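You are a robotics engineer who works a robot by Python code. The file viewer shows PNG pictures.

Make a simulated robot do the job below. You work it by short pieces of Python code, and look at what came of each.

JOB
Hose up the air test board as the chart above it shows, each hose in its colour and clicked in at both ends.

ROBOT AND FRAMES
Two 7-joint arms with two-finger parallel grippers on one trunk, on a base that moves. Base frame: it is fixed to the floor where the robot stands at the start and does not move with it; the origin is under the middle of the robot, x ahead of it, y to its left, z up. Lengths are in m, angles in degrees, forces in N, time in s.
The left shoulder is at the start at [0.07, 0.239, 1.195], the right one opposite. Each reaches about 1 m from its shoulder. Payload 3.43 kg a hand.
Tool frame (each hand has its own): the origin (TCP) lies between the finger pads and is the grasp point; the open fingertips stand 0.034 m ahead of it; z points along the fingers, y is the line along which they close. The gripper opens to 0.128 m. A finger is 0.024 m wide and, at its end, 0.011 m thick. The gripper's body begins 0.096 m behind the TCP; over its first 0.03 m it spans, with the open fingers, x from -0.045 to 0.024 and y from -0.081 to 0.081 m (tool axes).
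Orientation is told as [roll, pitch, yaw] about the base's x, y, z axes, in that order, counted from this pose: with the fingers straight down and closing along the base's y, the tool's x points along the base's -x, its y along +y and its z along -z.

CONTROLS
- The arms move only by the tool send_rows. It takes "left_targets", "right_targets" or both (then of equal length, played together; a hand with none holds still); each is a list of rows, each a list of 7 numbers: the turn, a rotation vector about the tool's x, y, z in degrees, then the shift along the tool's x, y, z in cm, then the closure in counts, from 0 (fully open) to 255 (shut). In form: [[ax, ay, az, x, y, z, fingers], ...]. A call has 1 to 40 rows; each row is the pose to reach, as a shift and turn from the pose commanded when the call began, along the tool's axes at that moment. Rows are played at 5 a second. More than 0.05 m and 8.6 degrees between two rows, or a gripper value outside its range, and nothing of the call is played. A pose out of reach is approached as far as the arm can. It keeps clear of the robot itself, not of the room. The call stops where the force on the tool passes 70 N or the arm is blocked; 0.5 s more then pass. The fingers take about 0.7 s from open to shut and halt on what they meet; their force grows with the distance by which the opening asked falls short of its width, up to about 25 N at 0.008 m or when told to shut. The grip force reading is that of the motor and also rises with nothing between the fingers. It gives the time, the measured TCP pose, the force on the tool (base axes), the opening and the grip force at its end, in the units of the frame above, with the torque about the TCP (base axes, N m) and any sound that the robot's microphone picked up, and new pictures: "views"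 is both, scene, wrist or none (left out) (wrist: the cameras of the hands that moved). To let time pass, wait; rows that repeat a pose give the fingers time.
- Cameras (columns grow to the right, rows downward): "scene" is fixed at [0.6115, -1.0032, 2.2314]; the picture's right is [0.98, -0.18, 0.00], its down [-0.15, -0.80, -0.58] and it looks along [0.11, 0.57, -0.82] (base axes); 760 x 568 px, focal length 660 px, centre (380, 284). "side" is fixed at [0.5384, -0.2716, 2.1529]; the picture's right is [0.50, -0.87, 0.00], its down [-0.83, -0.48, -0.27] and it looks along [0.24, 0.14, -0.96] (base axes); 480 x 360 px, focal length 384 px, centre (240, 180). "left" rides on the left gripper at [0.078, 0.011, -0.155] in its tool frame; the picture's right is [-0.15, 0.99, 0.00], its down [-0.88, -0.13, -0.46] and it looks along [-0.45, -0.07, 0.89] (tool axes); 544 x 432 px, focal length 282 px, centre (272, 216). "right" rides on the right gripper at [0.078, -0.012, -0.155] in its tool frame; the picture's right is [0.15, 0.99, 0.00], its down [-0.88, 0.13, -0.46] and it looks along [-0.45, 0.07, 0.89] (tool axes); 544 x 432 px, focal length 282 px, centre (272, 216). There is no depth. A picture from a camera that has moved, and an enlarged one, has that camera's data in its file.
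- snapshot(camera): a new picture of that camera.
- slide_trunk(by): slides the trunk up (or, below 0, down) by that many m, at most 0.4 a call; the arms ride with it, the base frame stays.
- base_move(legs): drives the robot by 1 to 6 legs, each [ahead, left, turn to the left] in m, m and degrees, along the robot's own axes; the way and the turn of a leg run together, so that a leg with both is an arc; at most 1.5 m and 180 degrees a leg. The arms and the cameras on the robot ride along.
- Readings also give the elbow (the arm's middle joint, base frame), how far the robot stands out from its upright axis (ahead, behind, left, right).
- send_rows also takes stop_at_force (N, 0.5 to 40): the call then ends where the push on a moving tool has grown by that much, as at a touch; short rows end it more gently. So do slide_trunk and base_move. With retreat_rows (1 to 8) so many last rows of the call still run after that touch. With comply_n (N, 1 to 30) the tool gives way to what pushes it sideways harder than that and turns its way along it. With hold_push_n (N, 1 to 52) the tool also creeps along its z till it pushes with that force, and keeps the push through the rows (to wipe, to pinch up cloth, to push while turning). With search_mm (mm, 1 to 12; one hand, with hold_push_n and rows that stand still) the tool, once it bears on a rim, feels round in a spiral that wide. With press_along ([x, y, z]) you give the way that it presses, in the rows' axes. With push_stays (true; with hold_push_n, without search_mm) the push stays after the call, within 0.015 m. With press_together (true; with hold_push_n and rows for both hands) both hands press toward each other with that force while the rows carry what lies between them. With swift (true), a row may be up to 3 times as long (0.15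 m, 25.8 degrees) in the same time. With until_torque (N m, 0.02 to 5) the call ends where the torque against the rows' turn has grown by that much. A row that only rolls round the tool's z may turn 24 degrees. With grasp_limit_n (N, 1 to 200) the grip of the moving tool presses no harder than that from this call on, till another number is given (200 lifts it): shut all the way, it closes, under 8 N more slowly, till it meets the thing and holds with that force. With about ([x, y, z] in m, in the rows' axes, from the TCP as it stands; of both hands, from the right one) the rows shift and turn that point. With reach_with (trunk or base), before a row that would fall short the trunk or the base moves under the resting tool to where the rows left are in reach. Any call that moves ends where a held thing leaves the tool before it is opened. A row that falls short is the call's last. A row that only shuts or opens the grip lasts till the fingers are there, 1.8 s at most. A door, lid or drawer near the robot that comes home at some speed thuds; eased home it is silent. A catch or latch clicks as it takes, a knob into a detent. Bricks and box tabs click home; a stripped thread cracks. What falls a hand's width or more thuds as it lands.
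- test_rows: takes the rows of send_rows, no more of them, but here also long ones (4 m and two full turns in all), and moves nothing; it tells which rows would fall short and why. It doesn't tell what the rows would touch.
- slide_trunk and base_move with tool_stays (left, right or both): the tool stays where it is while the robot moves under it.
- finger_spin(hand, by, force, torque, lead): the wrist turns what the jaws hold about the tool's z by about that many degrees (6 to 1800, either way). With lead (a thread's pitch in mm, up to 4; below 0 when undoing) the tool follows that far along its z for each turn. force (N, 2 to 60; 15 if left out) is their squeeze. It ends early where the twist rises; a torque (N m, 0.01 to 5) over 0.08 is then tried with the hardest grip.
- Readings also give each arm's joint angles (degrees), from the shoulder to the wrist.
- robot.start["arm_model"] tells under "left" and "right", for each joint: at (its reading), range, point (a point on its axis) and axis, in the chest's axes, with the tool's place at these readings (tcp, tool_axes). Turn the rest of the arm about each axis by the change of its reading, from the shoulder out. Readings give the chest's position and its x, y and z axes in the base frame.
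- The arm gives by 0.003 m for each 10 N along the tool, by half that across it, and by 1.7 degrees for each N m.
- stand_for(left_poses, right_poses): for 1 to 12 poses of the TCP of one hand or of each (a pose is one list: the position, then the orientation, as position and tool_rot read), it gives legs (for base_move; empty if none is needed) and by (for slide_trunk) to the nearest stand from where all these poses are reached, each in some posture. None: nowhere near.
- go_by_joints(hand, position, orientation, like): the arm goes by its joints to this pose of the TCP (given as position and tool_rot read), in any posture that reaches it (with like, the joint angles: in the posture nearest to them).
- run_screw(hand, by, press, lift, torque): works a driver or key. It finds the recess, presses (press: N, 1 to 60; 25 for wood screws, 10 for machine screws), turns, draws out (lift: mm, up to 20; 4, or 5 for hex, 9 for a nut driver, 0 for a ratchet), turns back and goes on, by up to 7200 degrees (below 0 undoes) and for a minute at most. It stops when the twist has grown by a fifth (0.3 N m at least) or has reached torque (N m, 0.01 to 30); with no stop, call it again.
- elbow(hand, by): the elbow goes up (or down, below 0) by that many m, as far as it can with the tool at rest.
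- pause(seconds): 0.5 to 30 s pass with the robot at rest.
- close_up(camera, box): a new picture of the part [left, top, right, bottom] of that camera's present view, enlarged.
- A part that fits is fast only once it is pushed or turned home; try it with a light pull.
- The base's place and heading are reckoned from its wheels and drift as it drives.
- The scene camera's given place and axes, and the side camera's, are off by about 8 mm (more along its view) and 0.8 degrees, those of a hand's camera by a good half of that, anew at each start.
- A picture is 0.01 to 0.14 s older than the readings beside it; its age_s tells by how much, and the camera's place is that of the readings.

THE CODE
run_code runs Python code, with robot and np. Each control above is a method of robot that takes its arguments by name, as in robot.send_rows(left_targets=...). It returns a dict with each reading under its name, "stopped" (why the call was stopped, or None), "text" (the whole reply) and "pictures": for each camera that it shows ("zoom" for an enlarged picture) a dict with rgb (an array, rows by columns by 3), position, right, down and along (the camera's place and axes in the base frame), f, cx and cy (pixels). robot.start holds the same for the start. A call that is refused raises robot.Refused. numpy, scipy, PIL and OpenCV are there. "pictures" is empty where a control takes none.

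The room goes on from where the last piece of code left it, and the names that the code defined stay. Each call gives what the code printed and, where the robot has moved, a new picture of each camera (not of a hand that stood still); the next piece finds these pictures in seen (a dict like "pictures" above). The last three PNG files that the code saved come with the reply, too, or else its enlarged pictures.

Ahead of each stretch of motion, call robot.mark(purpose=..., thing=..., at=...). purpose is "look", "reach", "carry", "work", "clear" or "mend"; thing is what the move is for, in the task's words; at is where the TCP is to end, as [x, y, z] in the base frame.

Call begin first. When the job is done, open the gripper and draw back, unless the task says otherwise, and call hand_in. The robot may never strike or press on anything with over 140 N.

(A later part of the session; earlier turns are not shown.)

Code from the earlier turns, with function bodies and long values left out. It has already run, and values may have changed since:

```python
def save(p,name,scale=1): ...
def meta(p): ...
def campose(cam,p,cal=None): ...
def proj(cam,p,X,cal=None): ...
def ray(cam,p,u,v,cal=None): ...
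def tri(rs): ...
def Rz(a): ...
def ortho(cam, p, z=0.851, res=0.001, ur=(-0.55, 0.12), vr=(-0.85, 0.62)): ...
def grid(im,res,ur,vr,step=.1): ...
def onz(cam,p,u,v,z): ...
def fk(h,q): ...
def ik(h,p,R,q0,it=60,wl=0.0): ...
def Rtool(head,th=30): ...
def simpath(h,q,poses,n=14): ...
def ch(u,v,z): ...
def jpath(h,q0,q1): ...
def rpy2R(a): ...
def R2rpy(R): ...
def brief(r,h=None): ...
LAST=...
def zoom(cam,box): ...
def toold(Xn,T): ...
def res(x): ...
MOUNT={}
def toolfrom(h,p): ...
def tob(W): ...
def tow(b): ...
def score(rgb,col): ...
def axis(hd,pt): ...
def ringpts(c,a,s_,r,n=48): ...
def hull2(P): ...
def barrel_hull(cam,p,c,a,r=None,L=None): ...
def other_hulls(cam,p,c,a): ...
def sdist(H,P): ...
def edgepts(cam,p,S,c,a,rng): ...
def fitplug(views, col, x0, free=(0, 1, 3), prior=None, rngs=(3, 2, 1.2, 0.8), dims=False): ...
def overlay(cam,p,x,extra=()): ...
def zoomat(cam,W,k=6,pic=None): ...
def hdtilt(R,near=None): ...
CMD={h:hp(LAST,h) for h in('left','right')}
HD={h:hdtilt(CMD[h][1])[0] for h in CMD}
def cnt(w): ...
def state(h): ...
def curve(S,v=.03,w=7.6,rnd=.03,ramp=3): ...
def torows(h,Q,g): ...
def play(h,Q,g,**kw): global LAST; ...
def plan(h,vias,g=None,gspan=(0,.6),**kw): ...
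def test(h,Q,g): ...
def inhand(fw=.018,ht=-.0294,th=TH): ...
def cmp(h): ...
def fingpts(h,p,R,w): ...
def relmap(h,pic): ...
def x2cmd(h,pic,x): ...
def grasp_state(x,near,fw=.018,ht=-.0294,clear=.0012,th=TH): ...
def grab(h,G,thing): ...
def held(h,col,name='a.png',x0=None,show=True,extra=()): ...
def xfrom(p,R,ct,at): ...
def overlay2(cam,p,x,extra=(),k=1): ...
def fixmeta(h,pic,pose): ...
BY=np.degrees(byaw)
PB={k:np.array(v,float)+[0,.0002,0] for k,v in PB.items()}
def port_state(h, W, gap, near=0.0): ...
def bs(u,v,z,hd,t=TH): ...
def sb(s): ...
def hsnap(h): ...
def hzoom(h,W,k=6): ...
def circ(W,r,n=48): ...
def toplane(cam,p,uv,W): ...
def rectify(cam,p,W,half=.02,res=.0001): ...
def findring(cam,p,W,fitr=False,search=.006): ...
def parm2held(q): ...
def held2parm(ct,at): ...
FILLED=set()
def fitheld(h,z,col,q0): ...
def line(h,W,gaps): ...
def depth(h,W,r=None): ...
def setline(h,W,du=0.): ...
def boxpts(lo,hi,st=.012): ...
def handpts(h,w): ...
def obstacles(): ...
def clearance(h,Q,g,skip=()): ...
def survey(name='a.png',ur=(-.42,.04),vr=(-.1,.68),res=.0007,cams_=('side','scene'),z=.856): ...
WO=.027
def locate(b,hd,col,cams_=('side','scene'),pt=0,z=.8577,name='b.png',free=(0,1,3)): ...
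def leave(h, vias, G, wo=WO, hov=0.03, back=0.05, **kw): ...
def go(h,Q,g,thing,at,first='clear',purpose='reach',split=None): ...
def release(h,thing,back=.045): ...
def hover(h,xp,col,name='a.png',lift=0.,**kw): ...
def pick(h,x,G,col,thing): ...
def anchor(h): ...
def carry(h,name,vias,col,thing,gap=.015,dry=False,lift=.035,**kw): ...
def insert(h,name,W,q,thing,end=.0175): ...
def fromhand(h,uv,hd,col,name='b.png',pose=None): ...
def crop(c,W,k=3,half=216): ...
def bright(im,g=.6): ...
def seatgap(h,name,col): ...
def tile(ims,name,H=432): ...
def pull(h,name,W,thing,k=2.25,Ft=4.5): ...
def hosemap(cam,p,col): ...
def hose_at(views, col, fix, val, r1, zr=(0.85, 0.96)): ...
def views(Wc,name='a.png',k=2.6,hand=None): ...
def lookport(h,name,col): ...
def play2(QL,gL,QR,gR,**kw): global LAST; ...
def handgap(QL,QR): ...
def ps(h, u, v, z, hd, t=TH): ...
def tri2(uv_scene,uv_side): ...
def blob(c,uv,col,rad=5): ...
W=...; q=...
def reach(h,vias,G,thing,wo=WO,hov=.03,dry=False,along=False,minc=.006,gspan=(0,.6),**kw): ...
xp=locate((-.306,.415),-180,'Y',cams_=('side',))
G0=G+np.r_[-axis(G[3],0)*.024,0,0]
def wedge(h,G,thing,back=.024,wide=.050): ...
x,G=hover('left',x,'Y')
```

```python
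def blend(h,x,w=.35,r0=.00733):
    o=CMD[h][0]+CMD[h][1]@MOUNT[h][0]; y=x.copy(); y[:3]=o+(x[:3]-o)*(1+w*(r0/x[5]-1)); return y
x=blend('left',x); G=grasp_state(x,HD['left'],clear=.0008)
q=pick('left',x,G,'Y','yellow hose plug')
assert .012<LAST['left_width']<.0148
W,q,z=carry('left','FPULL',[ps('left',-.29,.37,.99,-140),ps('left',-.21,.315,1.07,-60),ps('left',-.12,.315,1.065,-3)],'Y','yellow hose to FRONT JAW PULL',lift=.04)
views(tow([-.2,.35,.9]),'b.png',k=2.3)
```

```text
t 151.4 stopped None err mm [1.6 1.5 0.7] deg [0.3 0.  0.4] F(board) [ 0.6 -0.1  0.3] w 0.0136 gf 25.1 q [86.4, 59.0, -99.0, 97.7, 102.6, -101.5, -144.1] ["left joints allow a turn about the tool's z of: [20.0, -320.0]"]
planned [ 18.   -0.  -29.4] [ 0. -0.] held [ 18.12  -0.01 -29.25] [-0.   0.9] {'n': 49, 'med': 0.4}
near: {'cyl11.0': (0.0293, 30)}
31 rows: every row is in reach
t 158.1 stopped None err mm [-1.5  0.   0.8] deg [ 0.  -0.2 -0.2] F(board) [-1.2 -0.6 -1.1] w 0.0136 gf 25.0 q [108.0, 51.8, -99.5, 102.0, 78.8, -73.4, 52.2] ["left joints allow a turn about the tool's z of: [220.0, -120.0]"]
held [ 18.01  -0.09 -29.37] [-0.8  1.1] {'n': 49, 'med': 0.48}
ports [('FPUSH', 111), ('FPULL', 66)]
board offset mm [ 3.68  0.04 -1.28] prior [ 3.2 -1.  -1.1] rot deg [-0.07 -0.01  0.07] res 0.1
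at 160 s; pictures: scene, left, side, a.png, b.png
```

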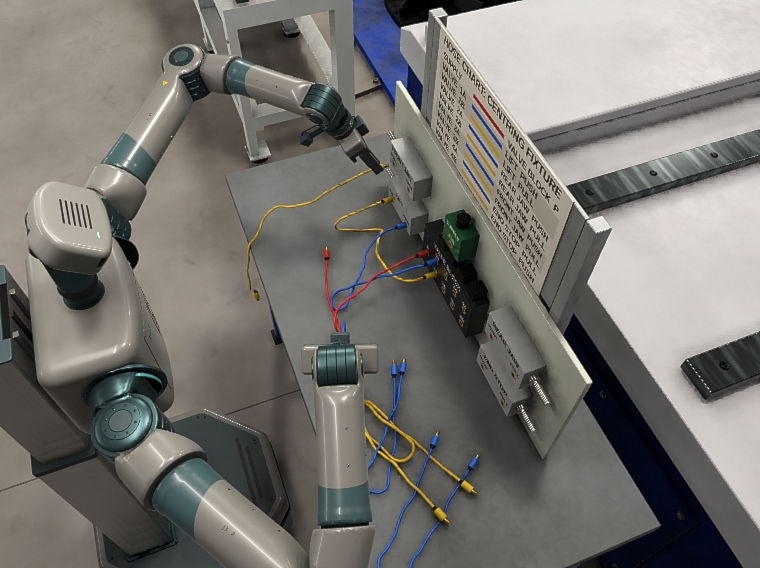

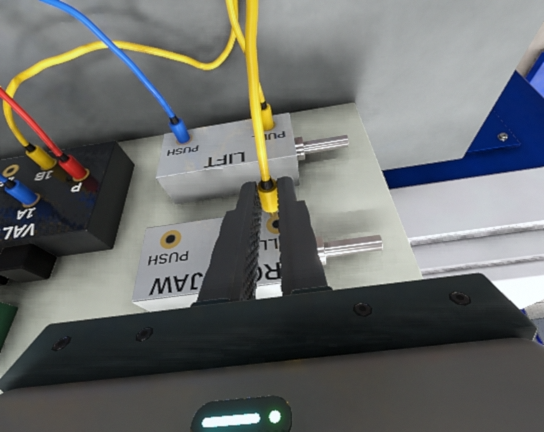

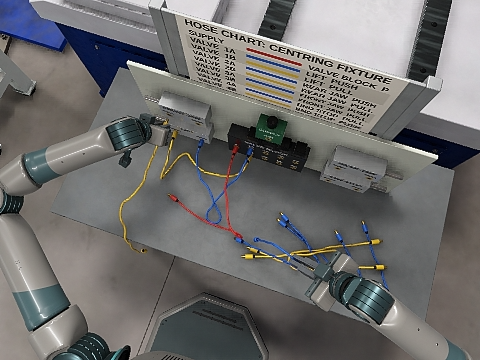

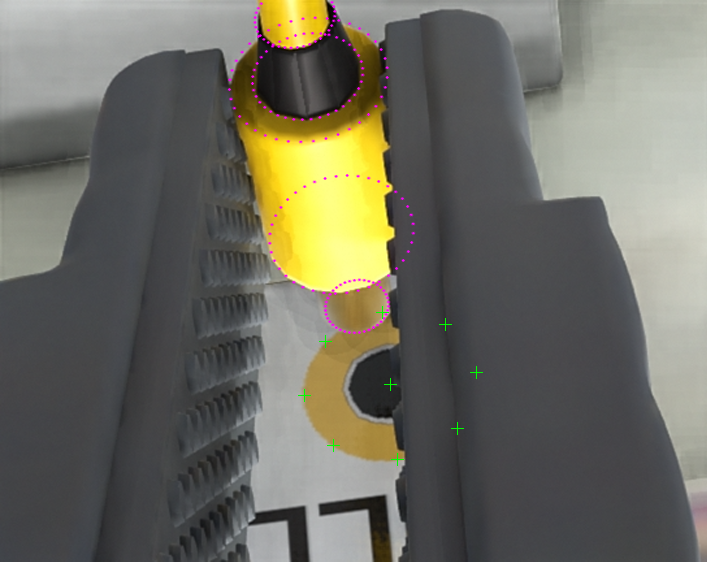

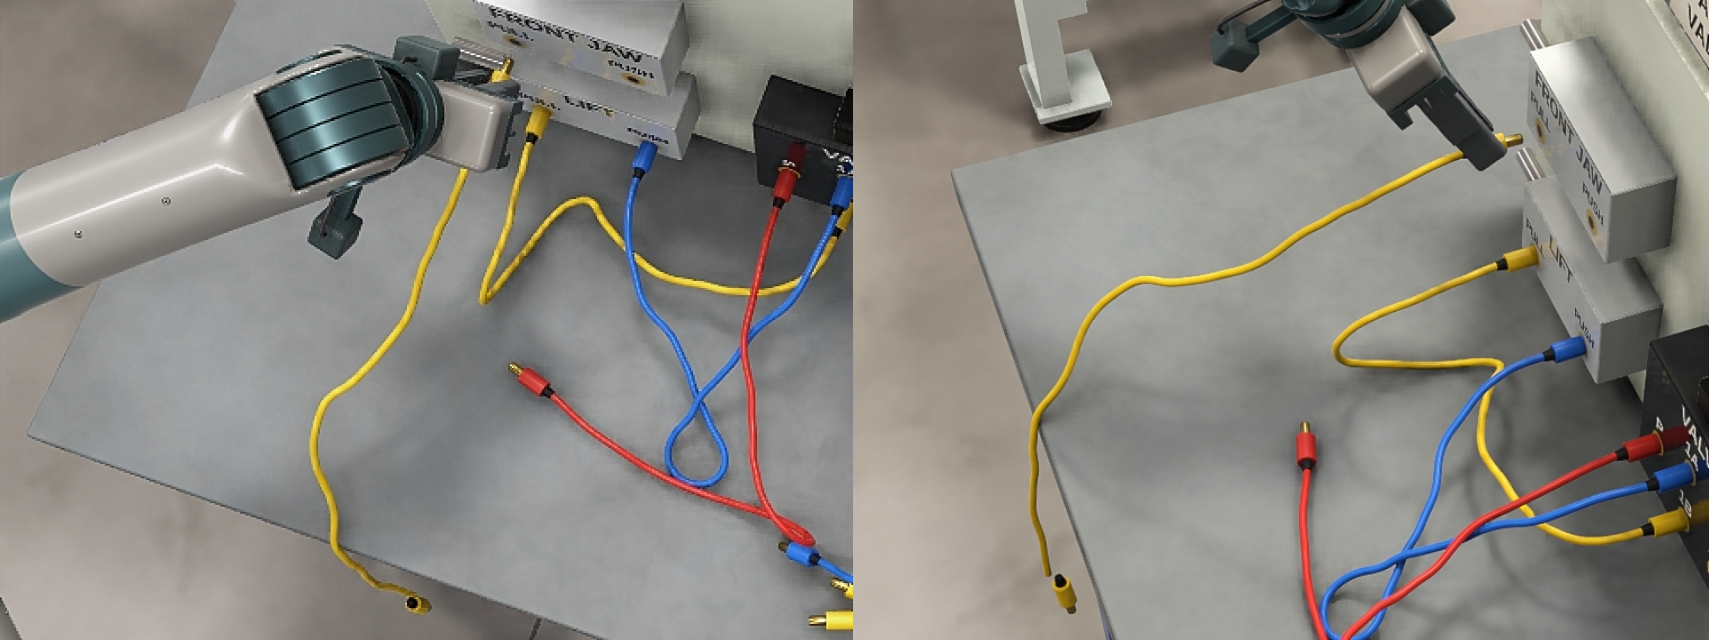

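```python
anchor('left')
Q,g=plan('left',[ps('left',-.12,.325,1.11,0,33),ps('left',-.32,.38,1.27,0,42),ps('left',-.325,.40,1.44,0,50),ps('left',-.19,.47,1.44,0,50)],v=.026,rnd=.06,ramp=4)
clearance('left',Q,g); t=test('left',Q,g); assert 'every row' in t
robot.mark(purpose='mend',thing='yellow hose: dangling plug back over the bench',at=Q[-1,:3].tolist())
r=play('left',Q,g)
views(tow([-.25,.45,.95]),k=2.3)
```

```text
near: {}
29 rows: every row is in reach
t 167.8 stopped None err mm [ 0.5  0.8 -0.1] deg [-0.1  0.1 -0.2] F(board) [-0.1  0.4 -1.4] w 0.0136 gf 25.0 q [139.6, 64.7, -83.1, 94.6, 90.5, -96.3, 29.9] ["left joints allow a turn about the tool's z of: [200.0, -140.0]"]
at 168 s; pictures: scene, left, side, a.png
```

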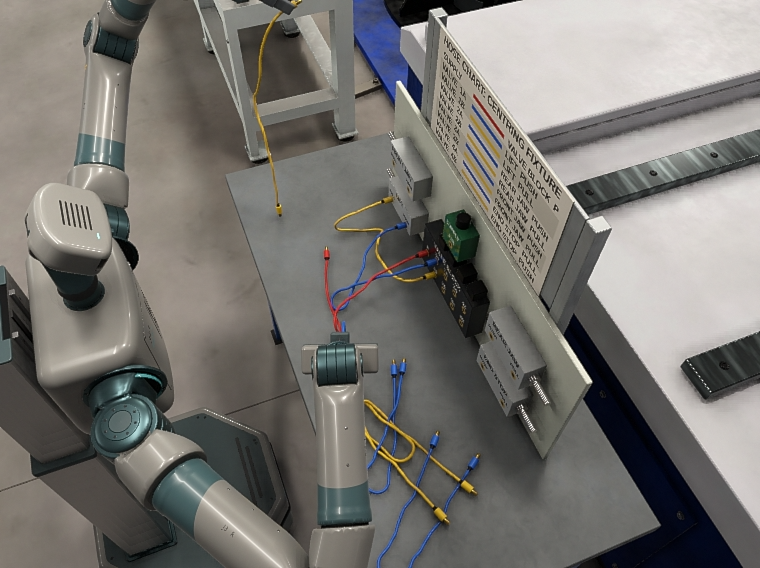

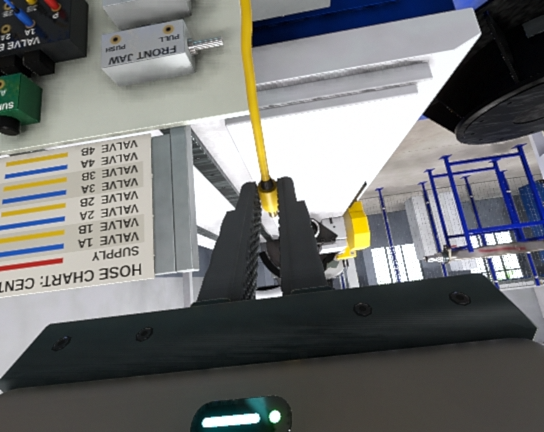

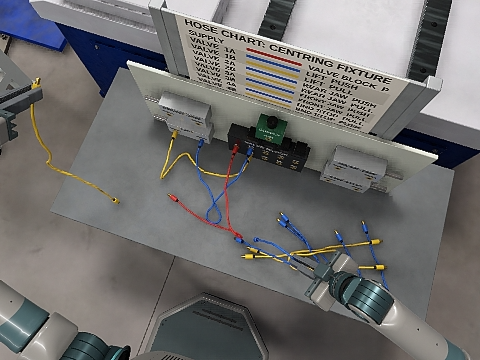

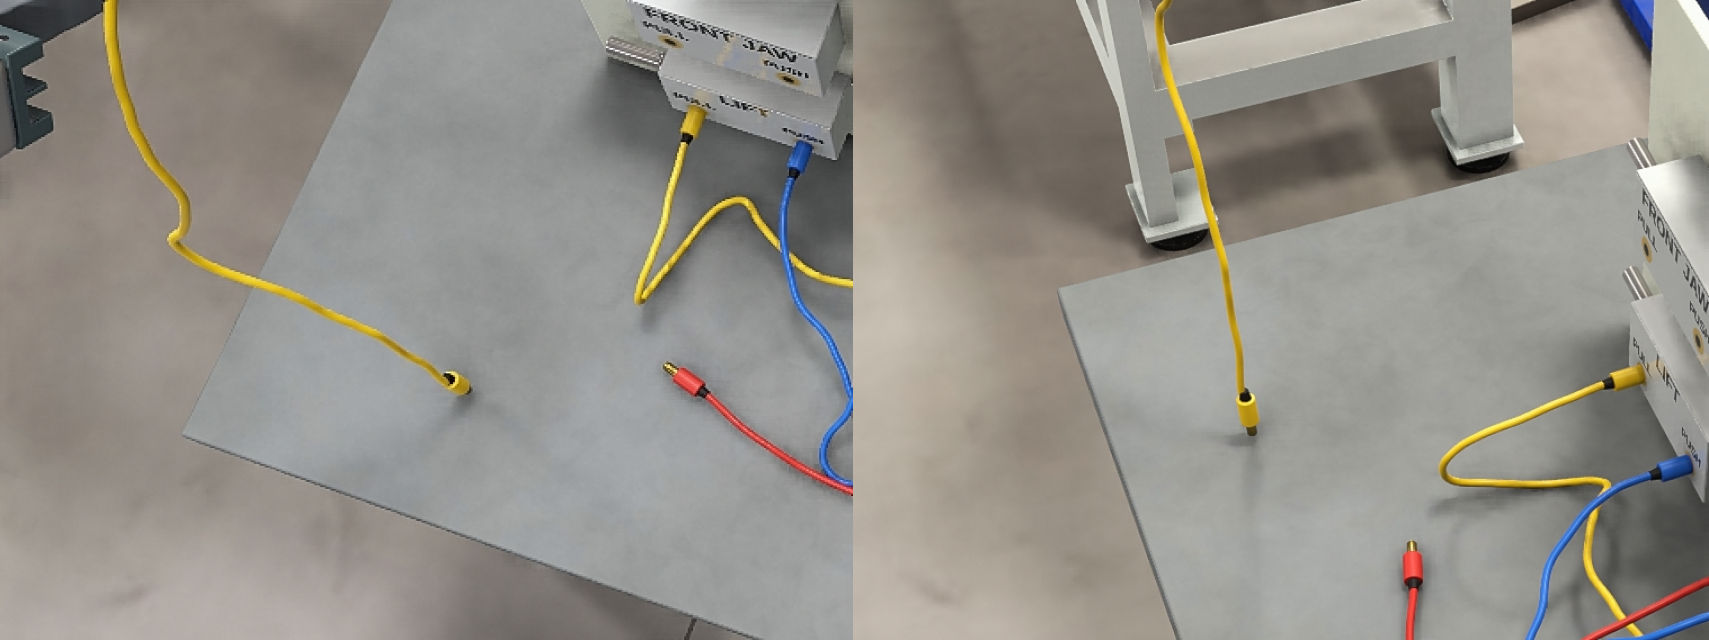

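```python
Q,g=plan('left',[ps('left',-.135,.495,1.43,0,50),ps('left',-.125,.55,1.33,0,45),ps('left',-.11,.52,1.22,0,38)],v=.022,rnd=.04)
clearance('left',Q,g); t=test('left',Q,g); assert 'every row' in t
robot.mark(purpose='mend',thing='yellow hose: lay the free plug on the bench',at=Q[-1,:3].tolist())
r=play('left',Q,g)
views(tow([-.22,.45,.92]),k=2.3)
```

```text
near: {}
16 rows: every row is in reach
t 173.5 stopped None err mm [ 0.1 -0.1 -1.1] deg [ 0.1 -0.2  0.2] F(board) [ 0.3 -0.1 -0.5] w 0.0136 gf 25.2 q [120.5, 71.5, -91.0, 96.5, 86.4, -81.8, 25.4] ["left joints allow a turn about the tool's z of: [190.0, -140.0]"]
at 174 s; pictures: scene, left, side, a.png
```

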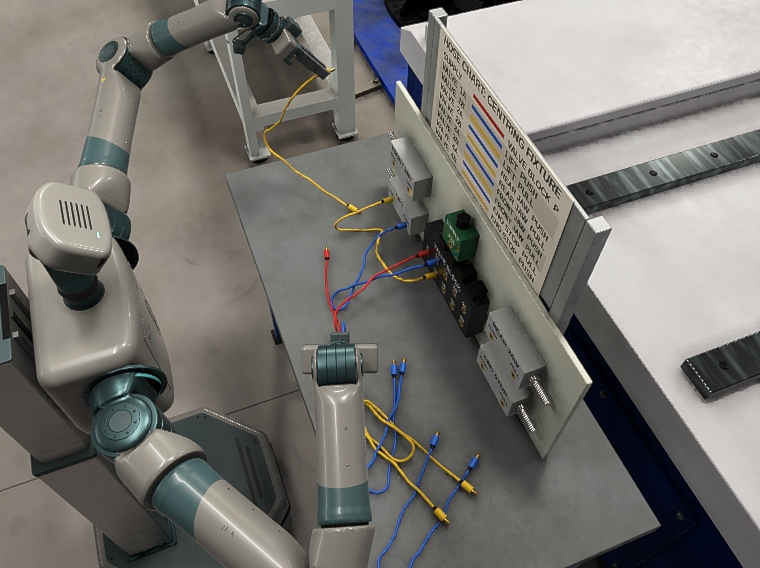

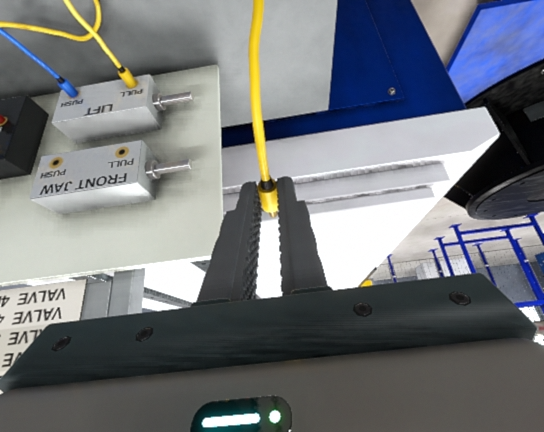

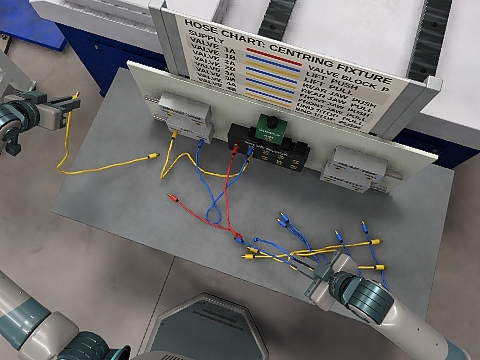

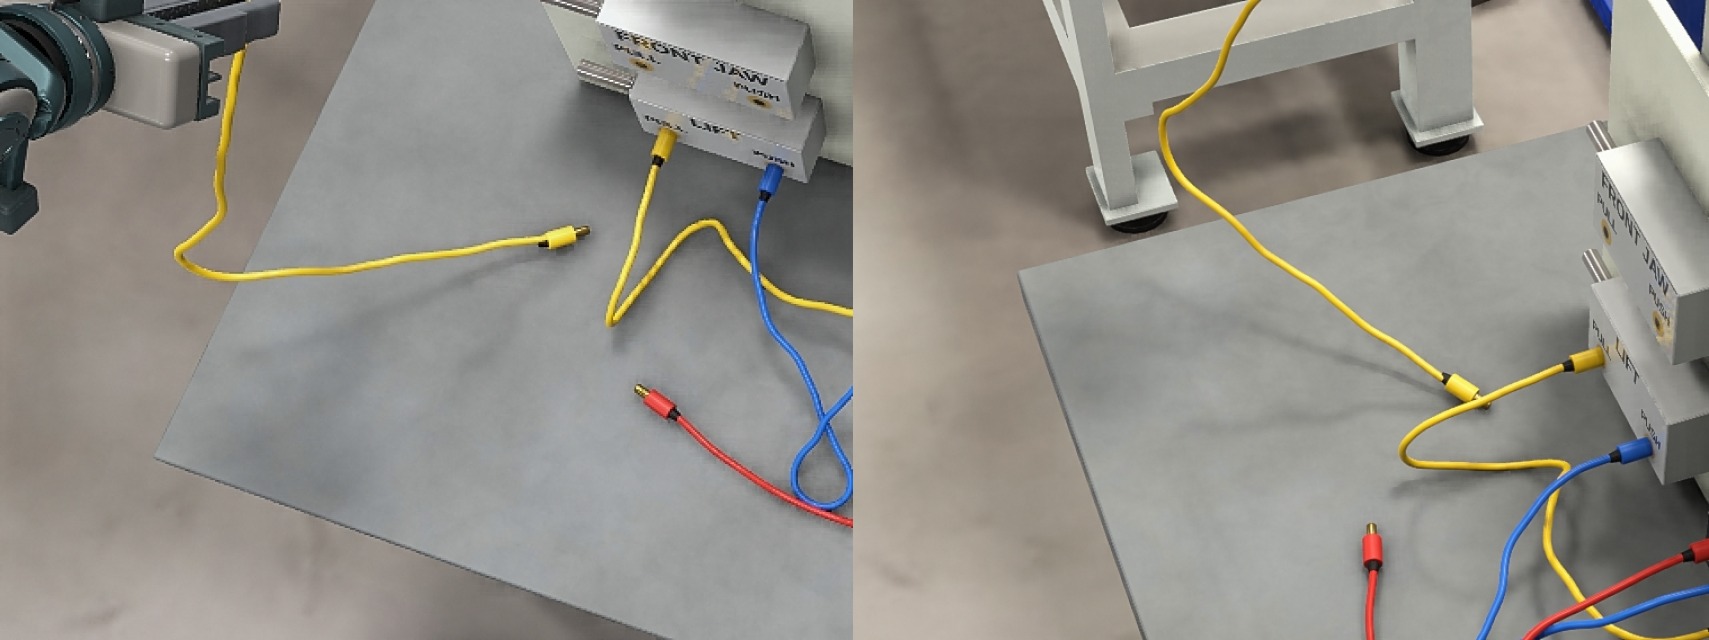

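```python
Q,g=plan('left',[ps('left',-.135,.44,1.11,0,32),ps('left',-.11,.335,1.062,0,29)],v=.02,rnd=.04)
clearance('left',Q,g); t=test('left',Q,g); assert 'every row' in t
robot.mark(purpose='carry',thing='yellow hose to FRONT JAW PULL',at=port_state('left',tow(PB['FPULL']),.015)[:3].tolist())
r=play('left',Q,g)
views(tow([-.17,.38,.92]),k=2.8)
```

```text
near: {}
16 rows: every row is in reach
t 178.9 stopped None err mm [-0.1  0.7 -0.1] deg [-0.4  0.  -0. ] F(board) [ 0.5  0.3 -1. ] w 0.0136 gf 24.8 q [108.7, 59.4, -97.3, 113.6, 78.4, -77.0, 55.9] ["left joints allow a turn about the tool's z of: [230.0, -120.0]"]
at 179 s; pictures: scene, left, side, a.png
```

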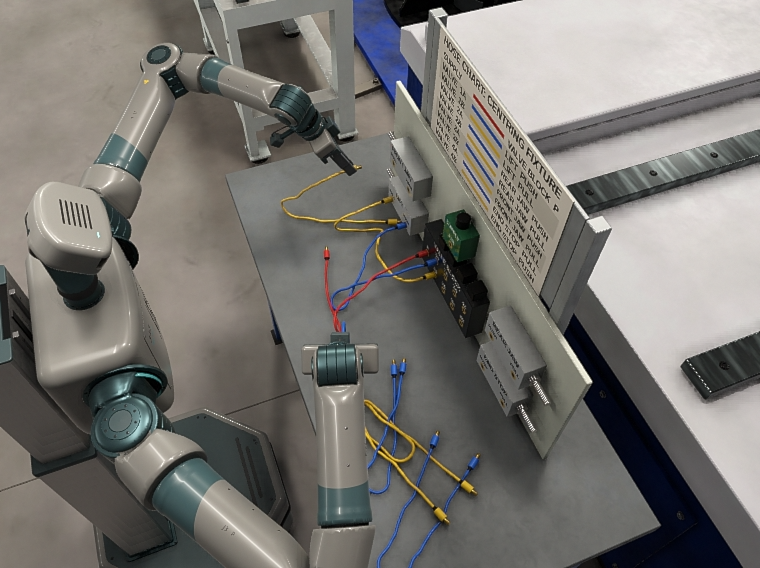

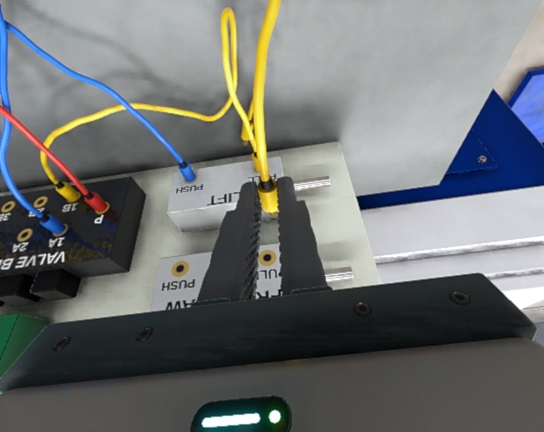

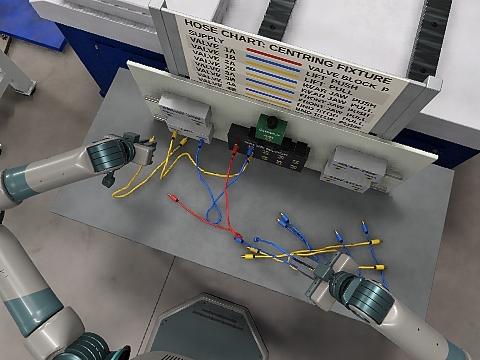

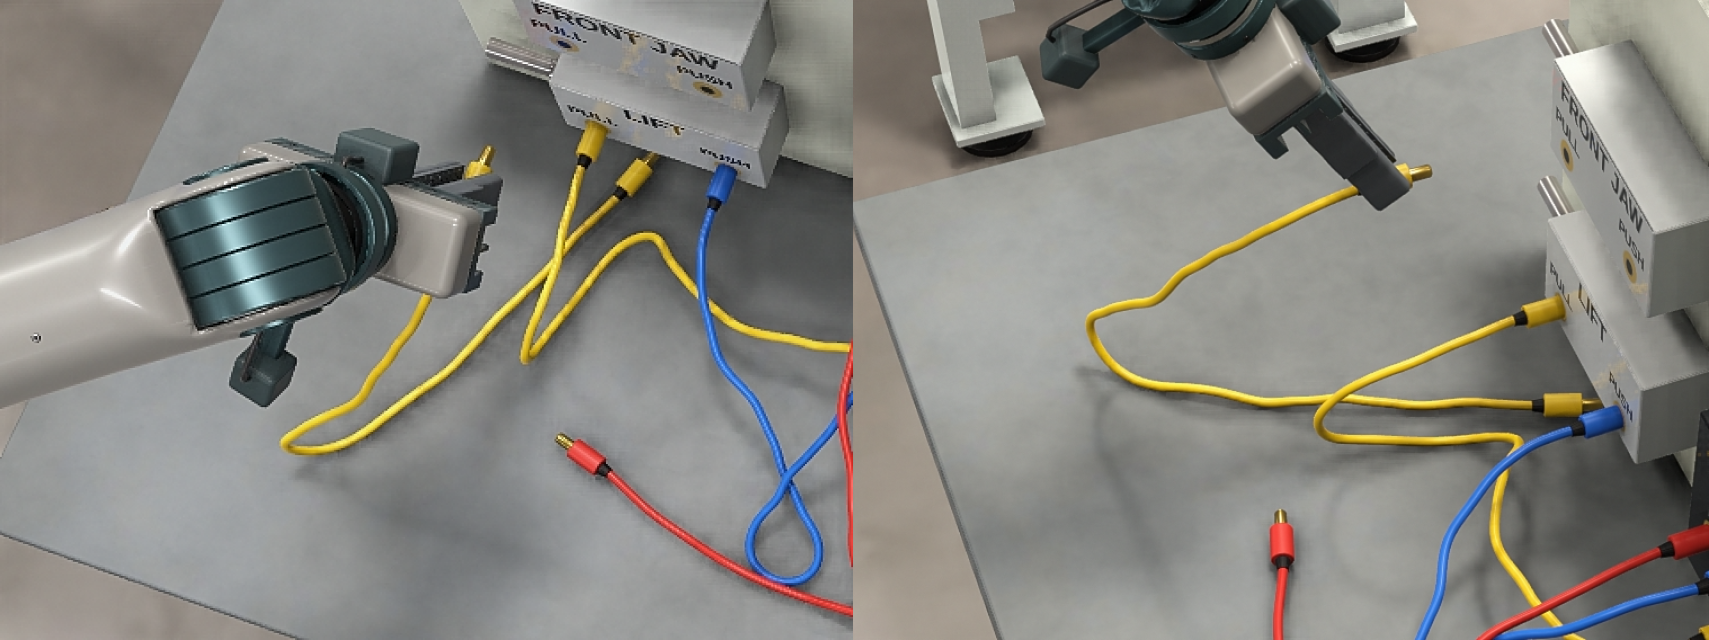

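```python
QL,gL=plan('left',[ps('left',-.235,.43,1.13,0,34),ps('left',-.24,.40,1.34,0,45),ps('left',-.25,.27,1.48,0,52),ps('left',-.25,-.02,1.47,0,52),ps('left',-.125,-.05,1.45,0,50)],v=.032,rnd=.07,ramp=4)
QR,gR=plan('right',[bs(-.29,-.48,1.19,65,36)],v=.02)
clearance('left',QL,gL); print(len(QL),handgap(QL,QR))
robot.mark(purpose='carry',thing='yellow hose to VALVE 3B',at=port_state('left',tow(PB['3B']),.015)[:3].tolist())
r=play2(QL,gL,QR,gR)
views(tow([-.2,-.05,.92]),k=2.3)
```

```text
near: {}
34 0.43767504211674074
34 every row is in reach
left err [-1.2 -2.  -0.8] F [0.4, 0.0, -0.3] w 0.0136 q [137.7, 7.9, -86.7, 79.7, 86.8, -92.2, 71.5]
right err [-1.3  1.  -0.1] F [0.2, -0.1, -0.8] w 0.0054 q [92.1, 84.7, -61.1, 102.0, 122.3, -93.1, -38.3]
stopped None 187.1 []
at 187 s; pictures: scene, right, left, side, a.png
```

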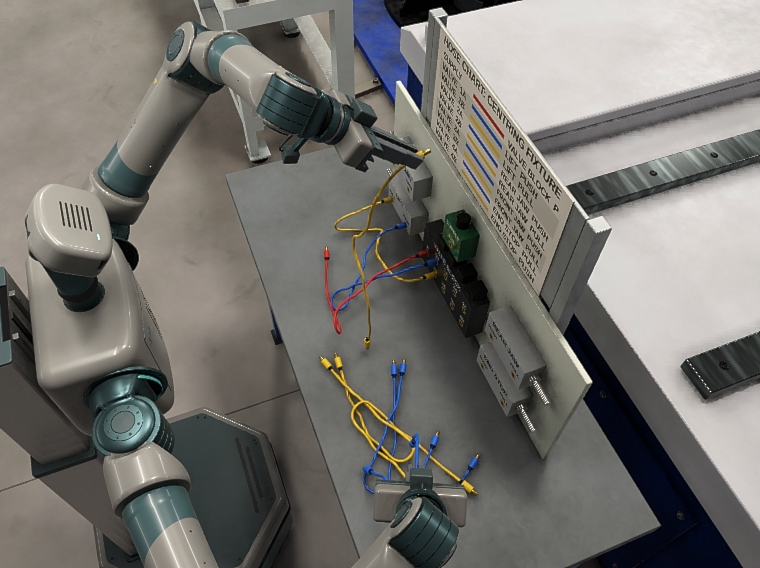

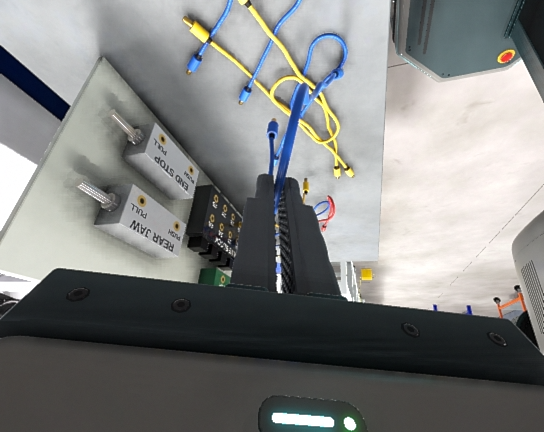

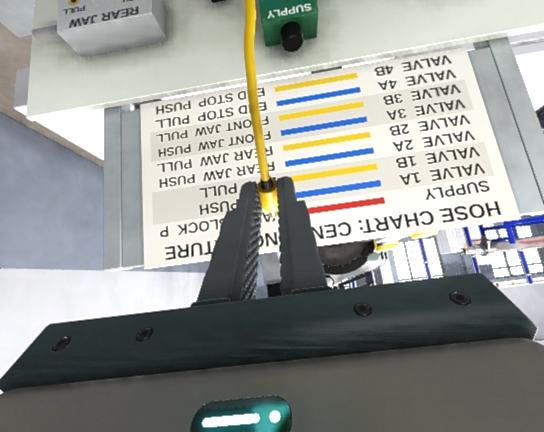

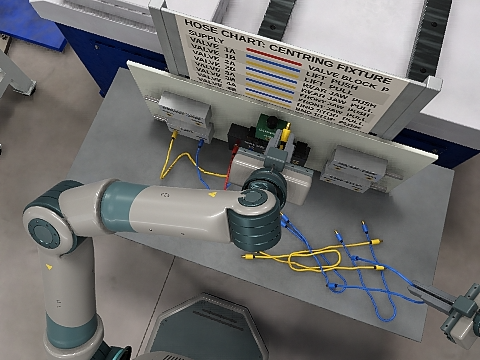

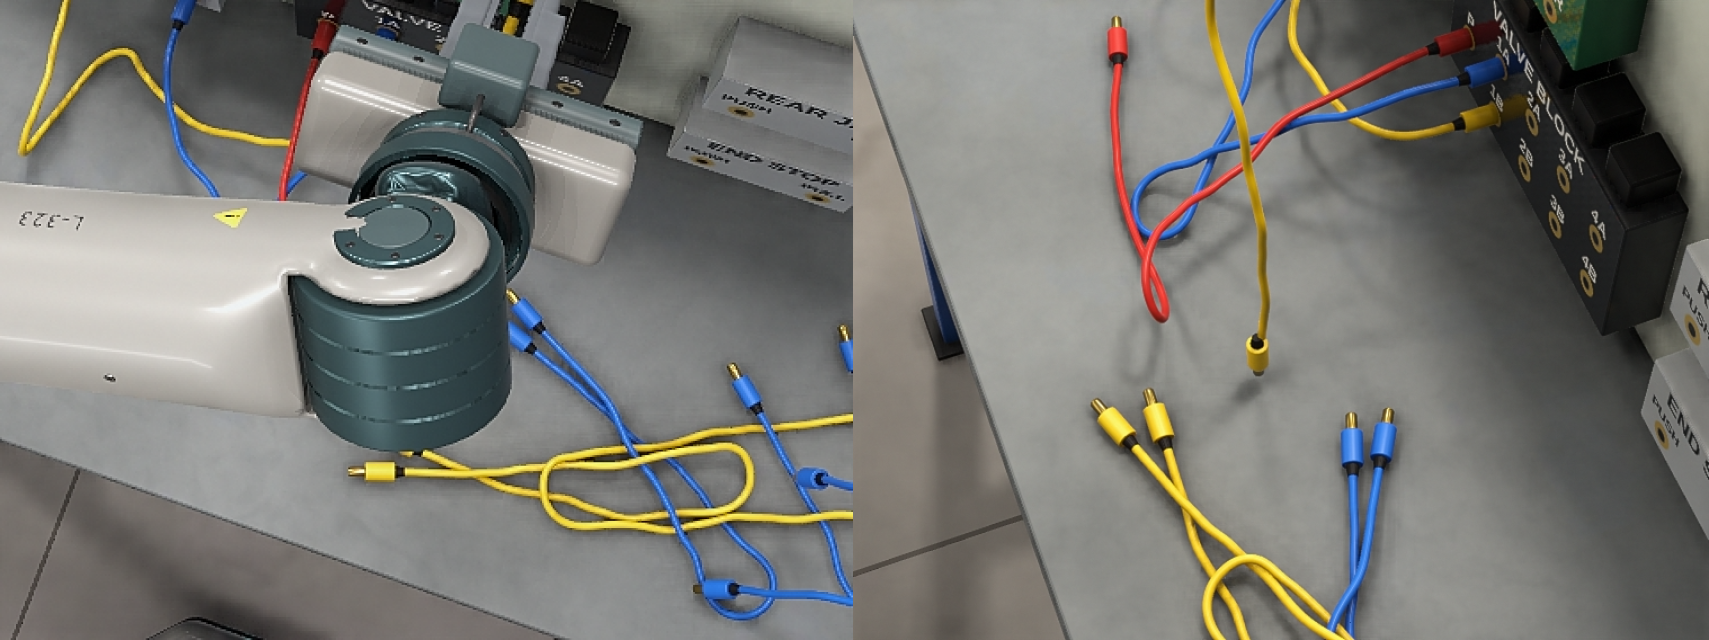

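```python
anchor('left')
Q,g=plan('left',[ps('left',-.085,-.055,1.44,0,50),ps('left',-.08,-.005,1.33,0,45),ps('left',-.11,-.02,1.19,0,37),ps('left',-.14,-.06,1.06,0,31)],v=.022,rnd=.04)
clearance('left',Q,g); t=test('left',Q,g); assert 'every row' in t
robot.mark(purpose='carry',thing='yellow hose to VALVE 3B',at=port_state('left',tow(PB['3B']),.015)[:3].tolist())
r=play('left',Q,g)
views(tow([-.15,-.08,.9]),k=2.8)
```

```text
near: {}
23 rows: every row is in reach
t 195.1 stopped None err mm [-0.3  0.1 -0.6] deg [-0.3 -0.   0.1] F(board) [-0.1 -0.1 -0.2] w 0.0136 gf 24.9 q [111.2, 10.1, -99.1, 105.7, 77.4, -82.1, 97.5] ["left joints allow a turn about the tool's z of: [270.0, -90.0]"]
at 195 s; pictures: scene, left, side, a.png
```

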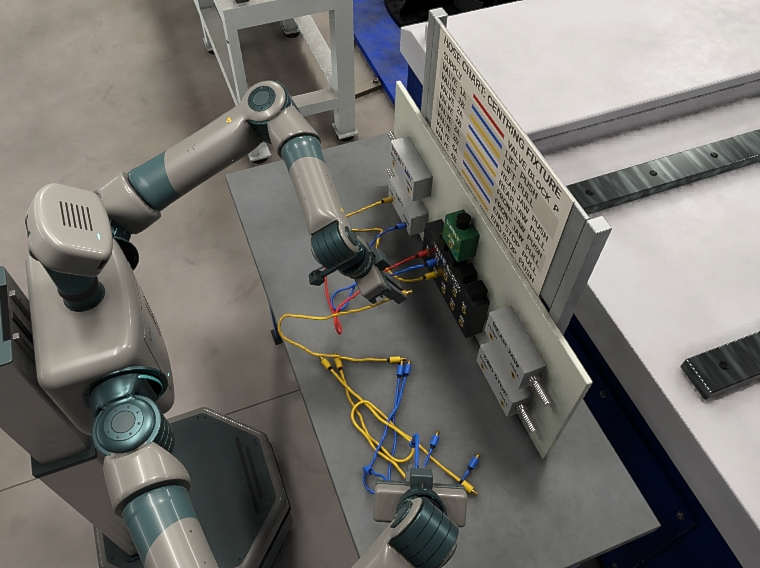

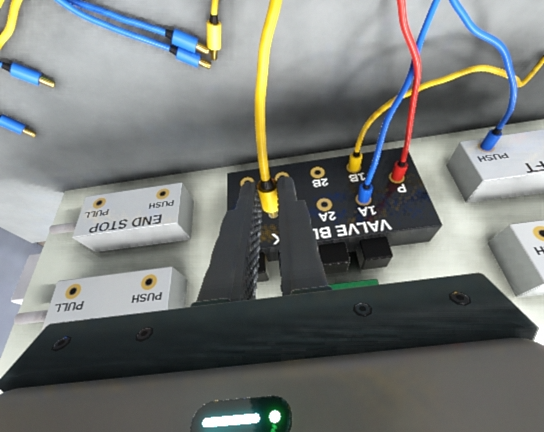

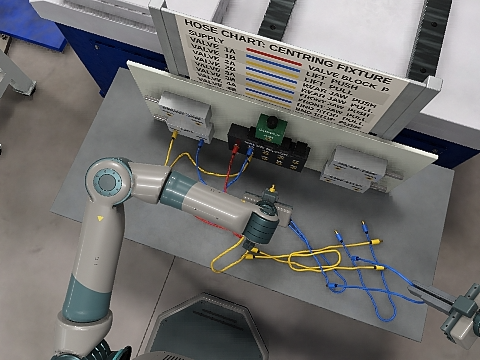

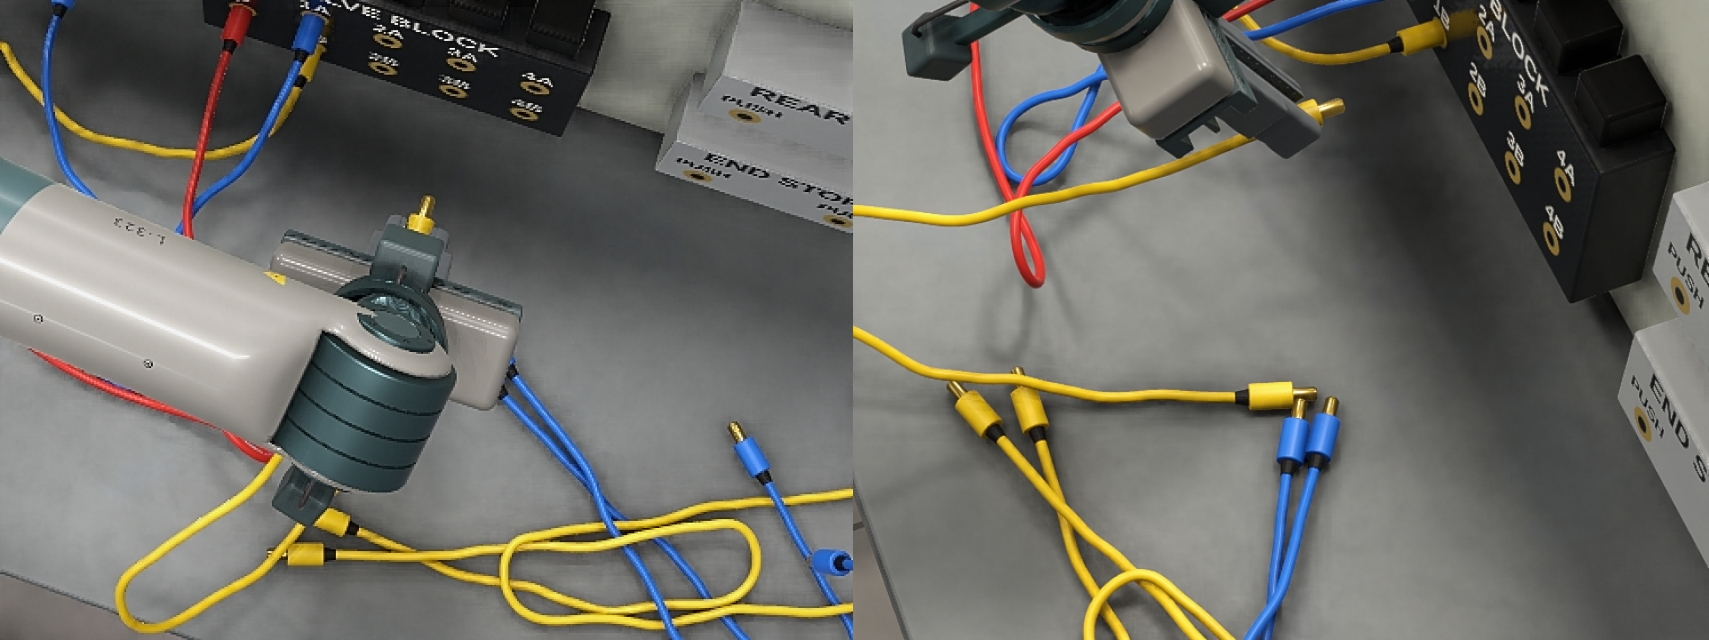

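```python
W,q,z=carry('left','3B',[ps('left',-.115,-.055,.96,0,29)],'Y','yellow hose to VALVE 3B',lift=0,v=.02)
views(tow([-.12,-.1,.9]),'b.png',k=2.8)
```

```text
near: {'valve': (0.0293, 12)}
13 rows: every row is in reach
t 198.0 stopped None err mm [0.4 1.1 0.9] deg [ 0.4 -0.1  0.2] F(board) [-0.1  0.2 -0.4] w 0.0136 gf 24.9 q [98.9, 7.9, -106.5, 87.8, 69.4, -71.1, 86.3] ["left joints allow a turn about the tool's z of: [260.0, -140.0]"]
held [ 17.98  -0.24 -29.4 ] [-1.2  1. ] {'n': 49, 'med': 0.47}
ports [('2A', 135), ('2B', 143), ('3B', 84), ('4B', 79), ('EPUSH', 94)]
board offset mm [ 1.6  -2.22 -0.62] prior [ 1.3 -2.1 -1.2] rot deg [-0.24  0.08  0.07] res 1.1
at 198 s; pictures: scene, left, side, a.png, b.png
```

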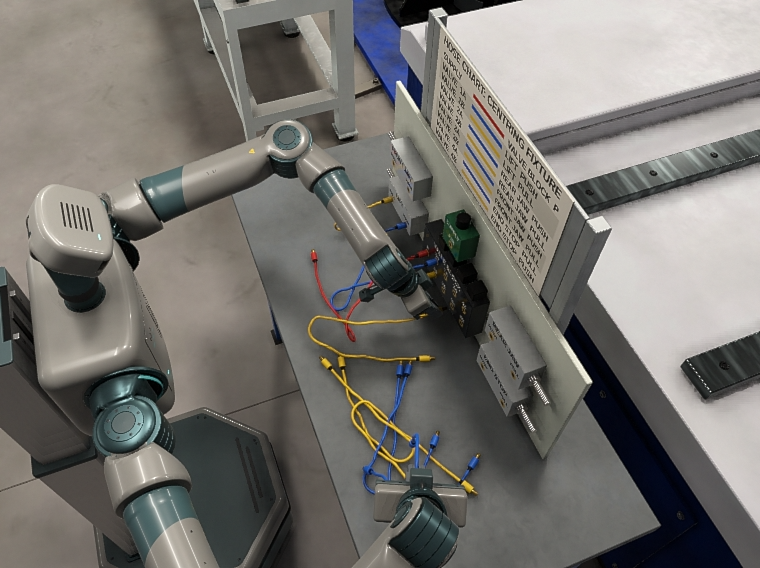

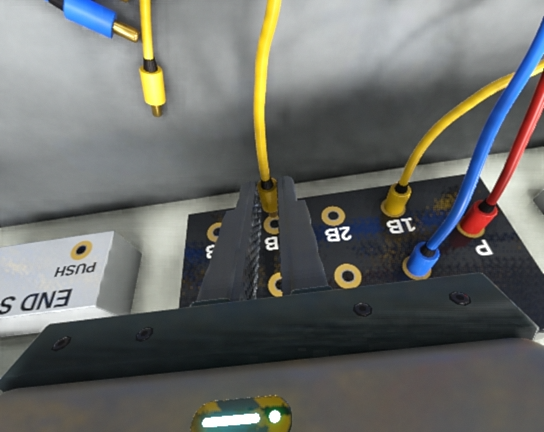

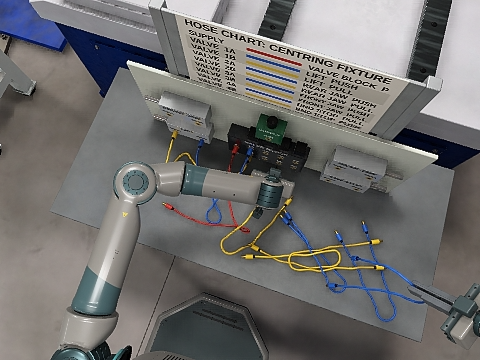

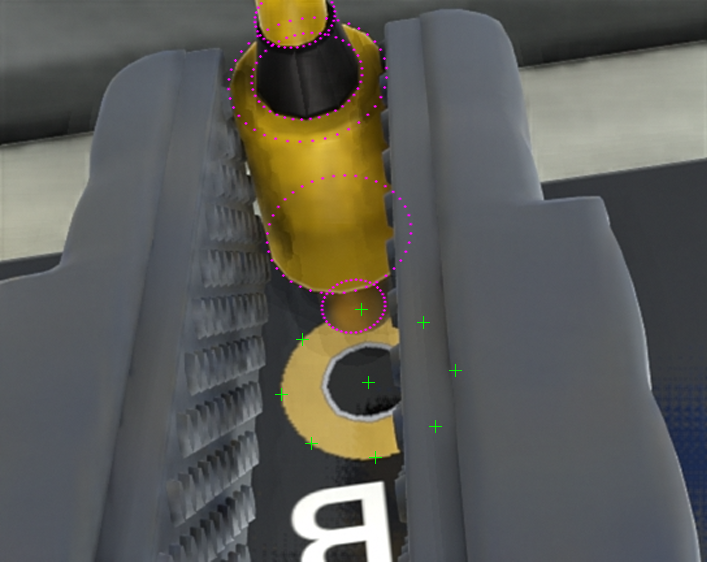

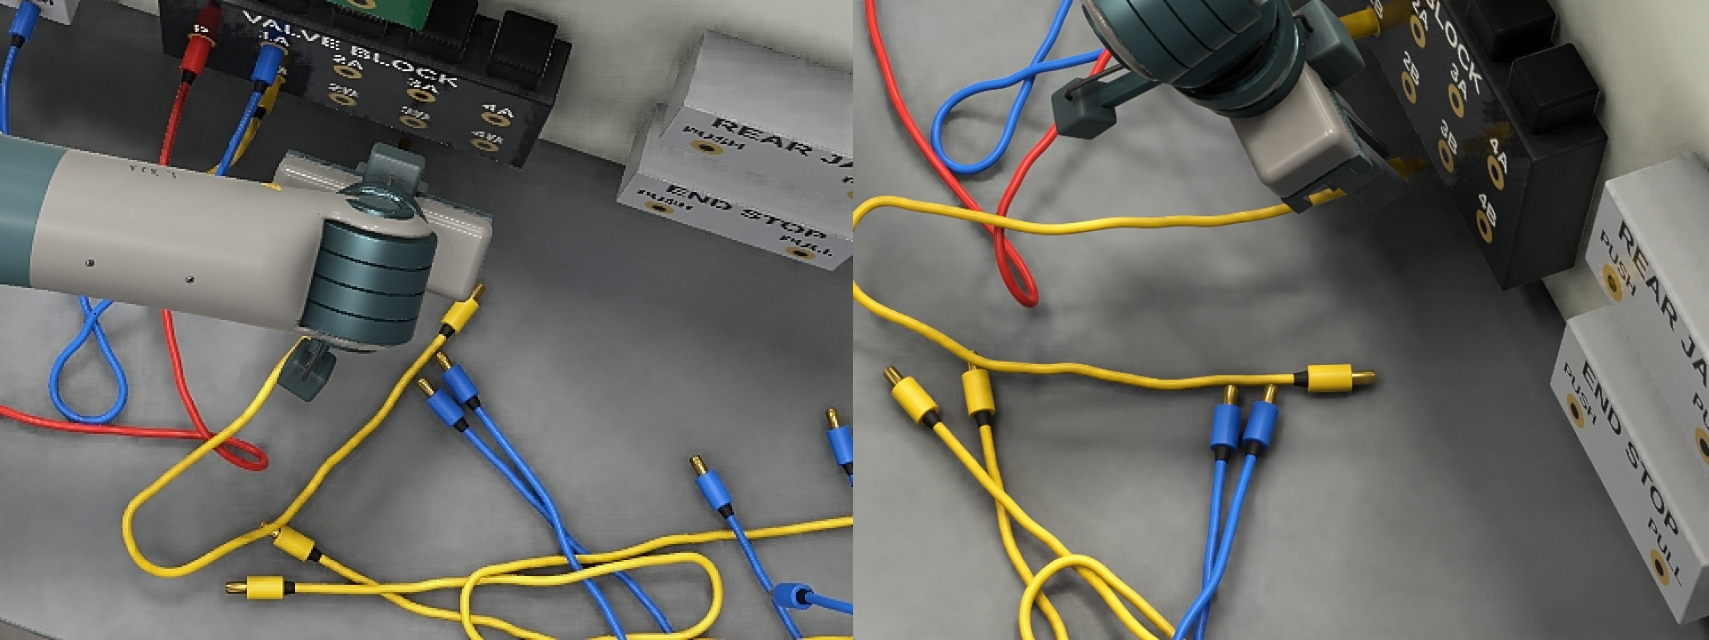

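```python
ok=insert('left','3B',W,q,'yellow hose into VALVE 3B',end=.017)
survey(ur=(-.42,.04),vr=(-.42,.36))
```

```text
t 200.9 stopped None err mm [-4.8  0.5  2. ] deg [0.2 0.5 0. ] F(board) [-12.    1.9   2.7] w 0.0136 gf 25.3 q [97.7, 6.5, -105.6, 80.7, 71.3, -70.1, 80.2] ["left joints allow a turn about the tool's z of: [250.0, -140.0]", 'heard: snap']
tip rel. port [11.93  0.66  1.64]
t 201.7 stopped None err mm [ 1.5 -0.2  0.6] deg [ 0.3 -0.2  0.1] F(board) [4.5 0.1 1.2] w 0.0136 gf 25.5 q [98.1, 6.7, -106.6, 82.1, 70.3, -69.4, 82.1] ["left joints allow a turn about the tool's z of: [250.0, -140.0]"]
pull 4.5 N (mean [1.94, 0.44, 2.09]), moved 1.20 mm -> HOLDS
at 202 s; pictures: scene, left, side, b.png, a.png
```

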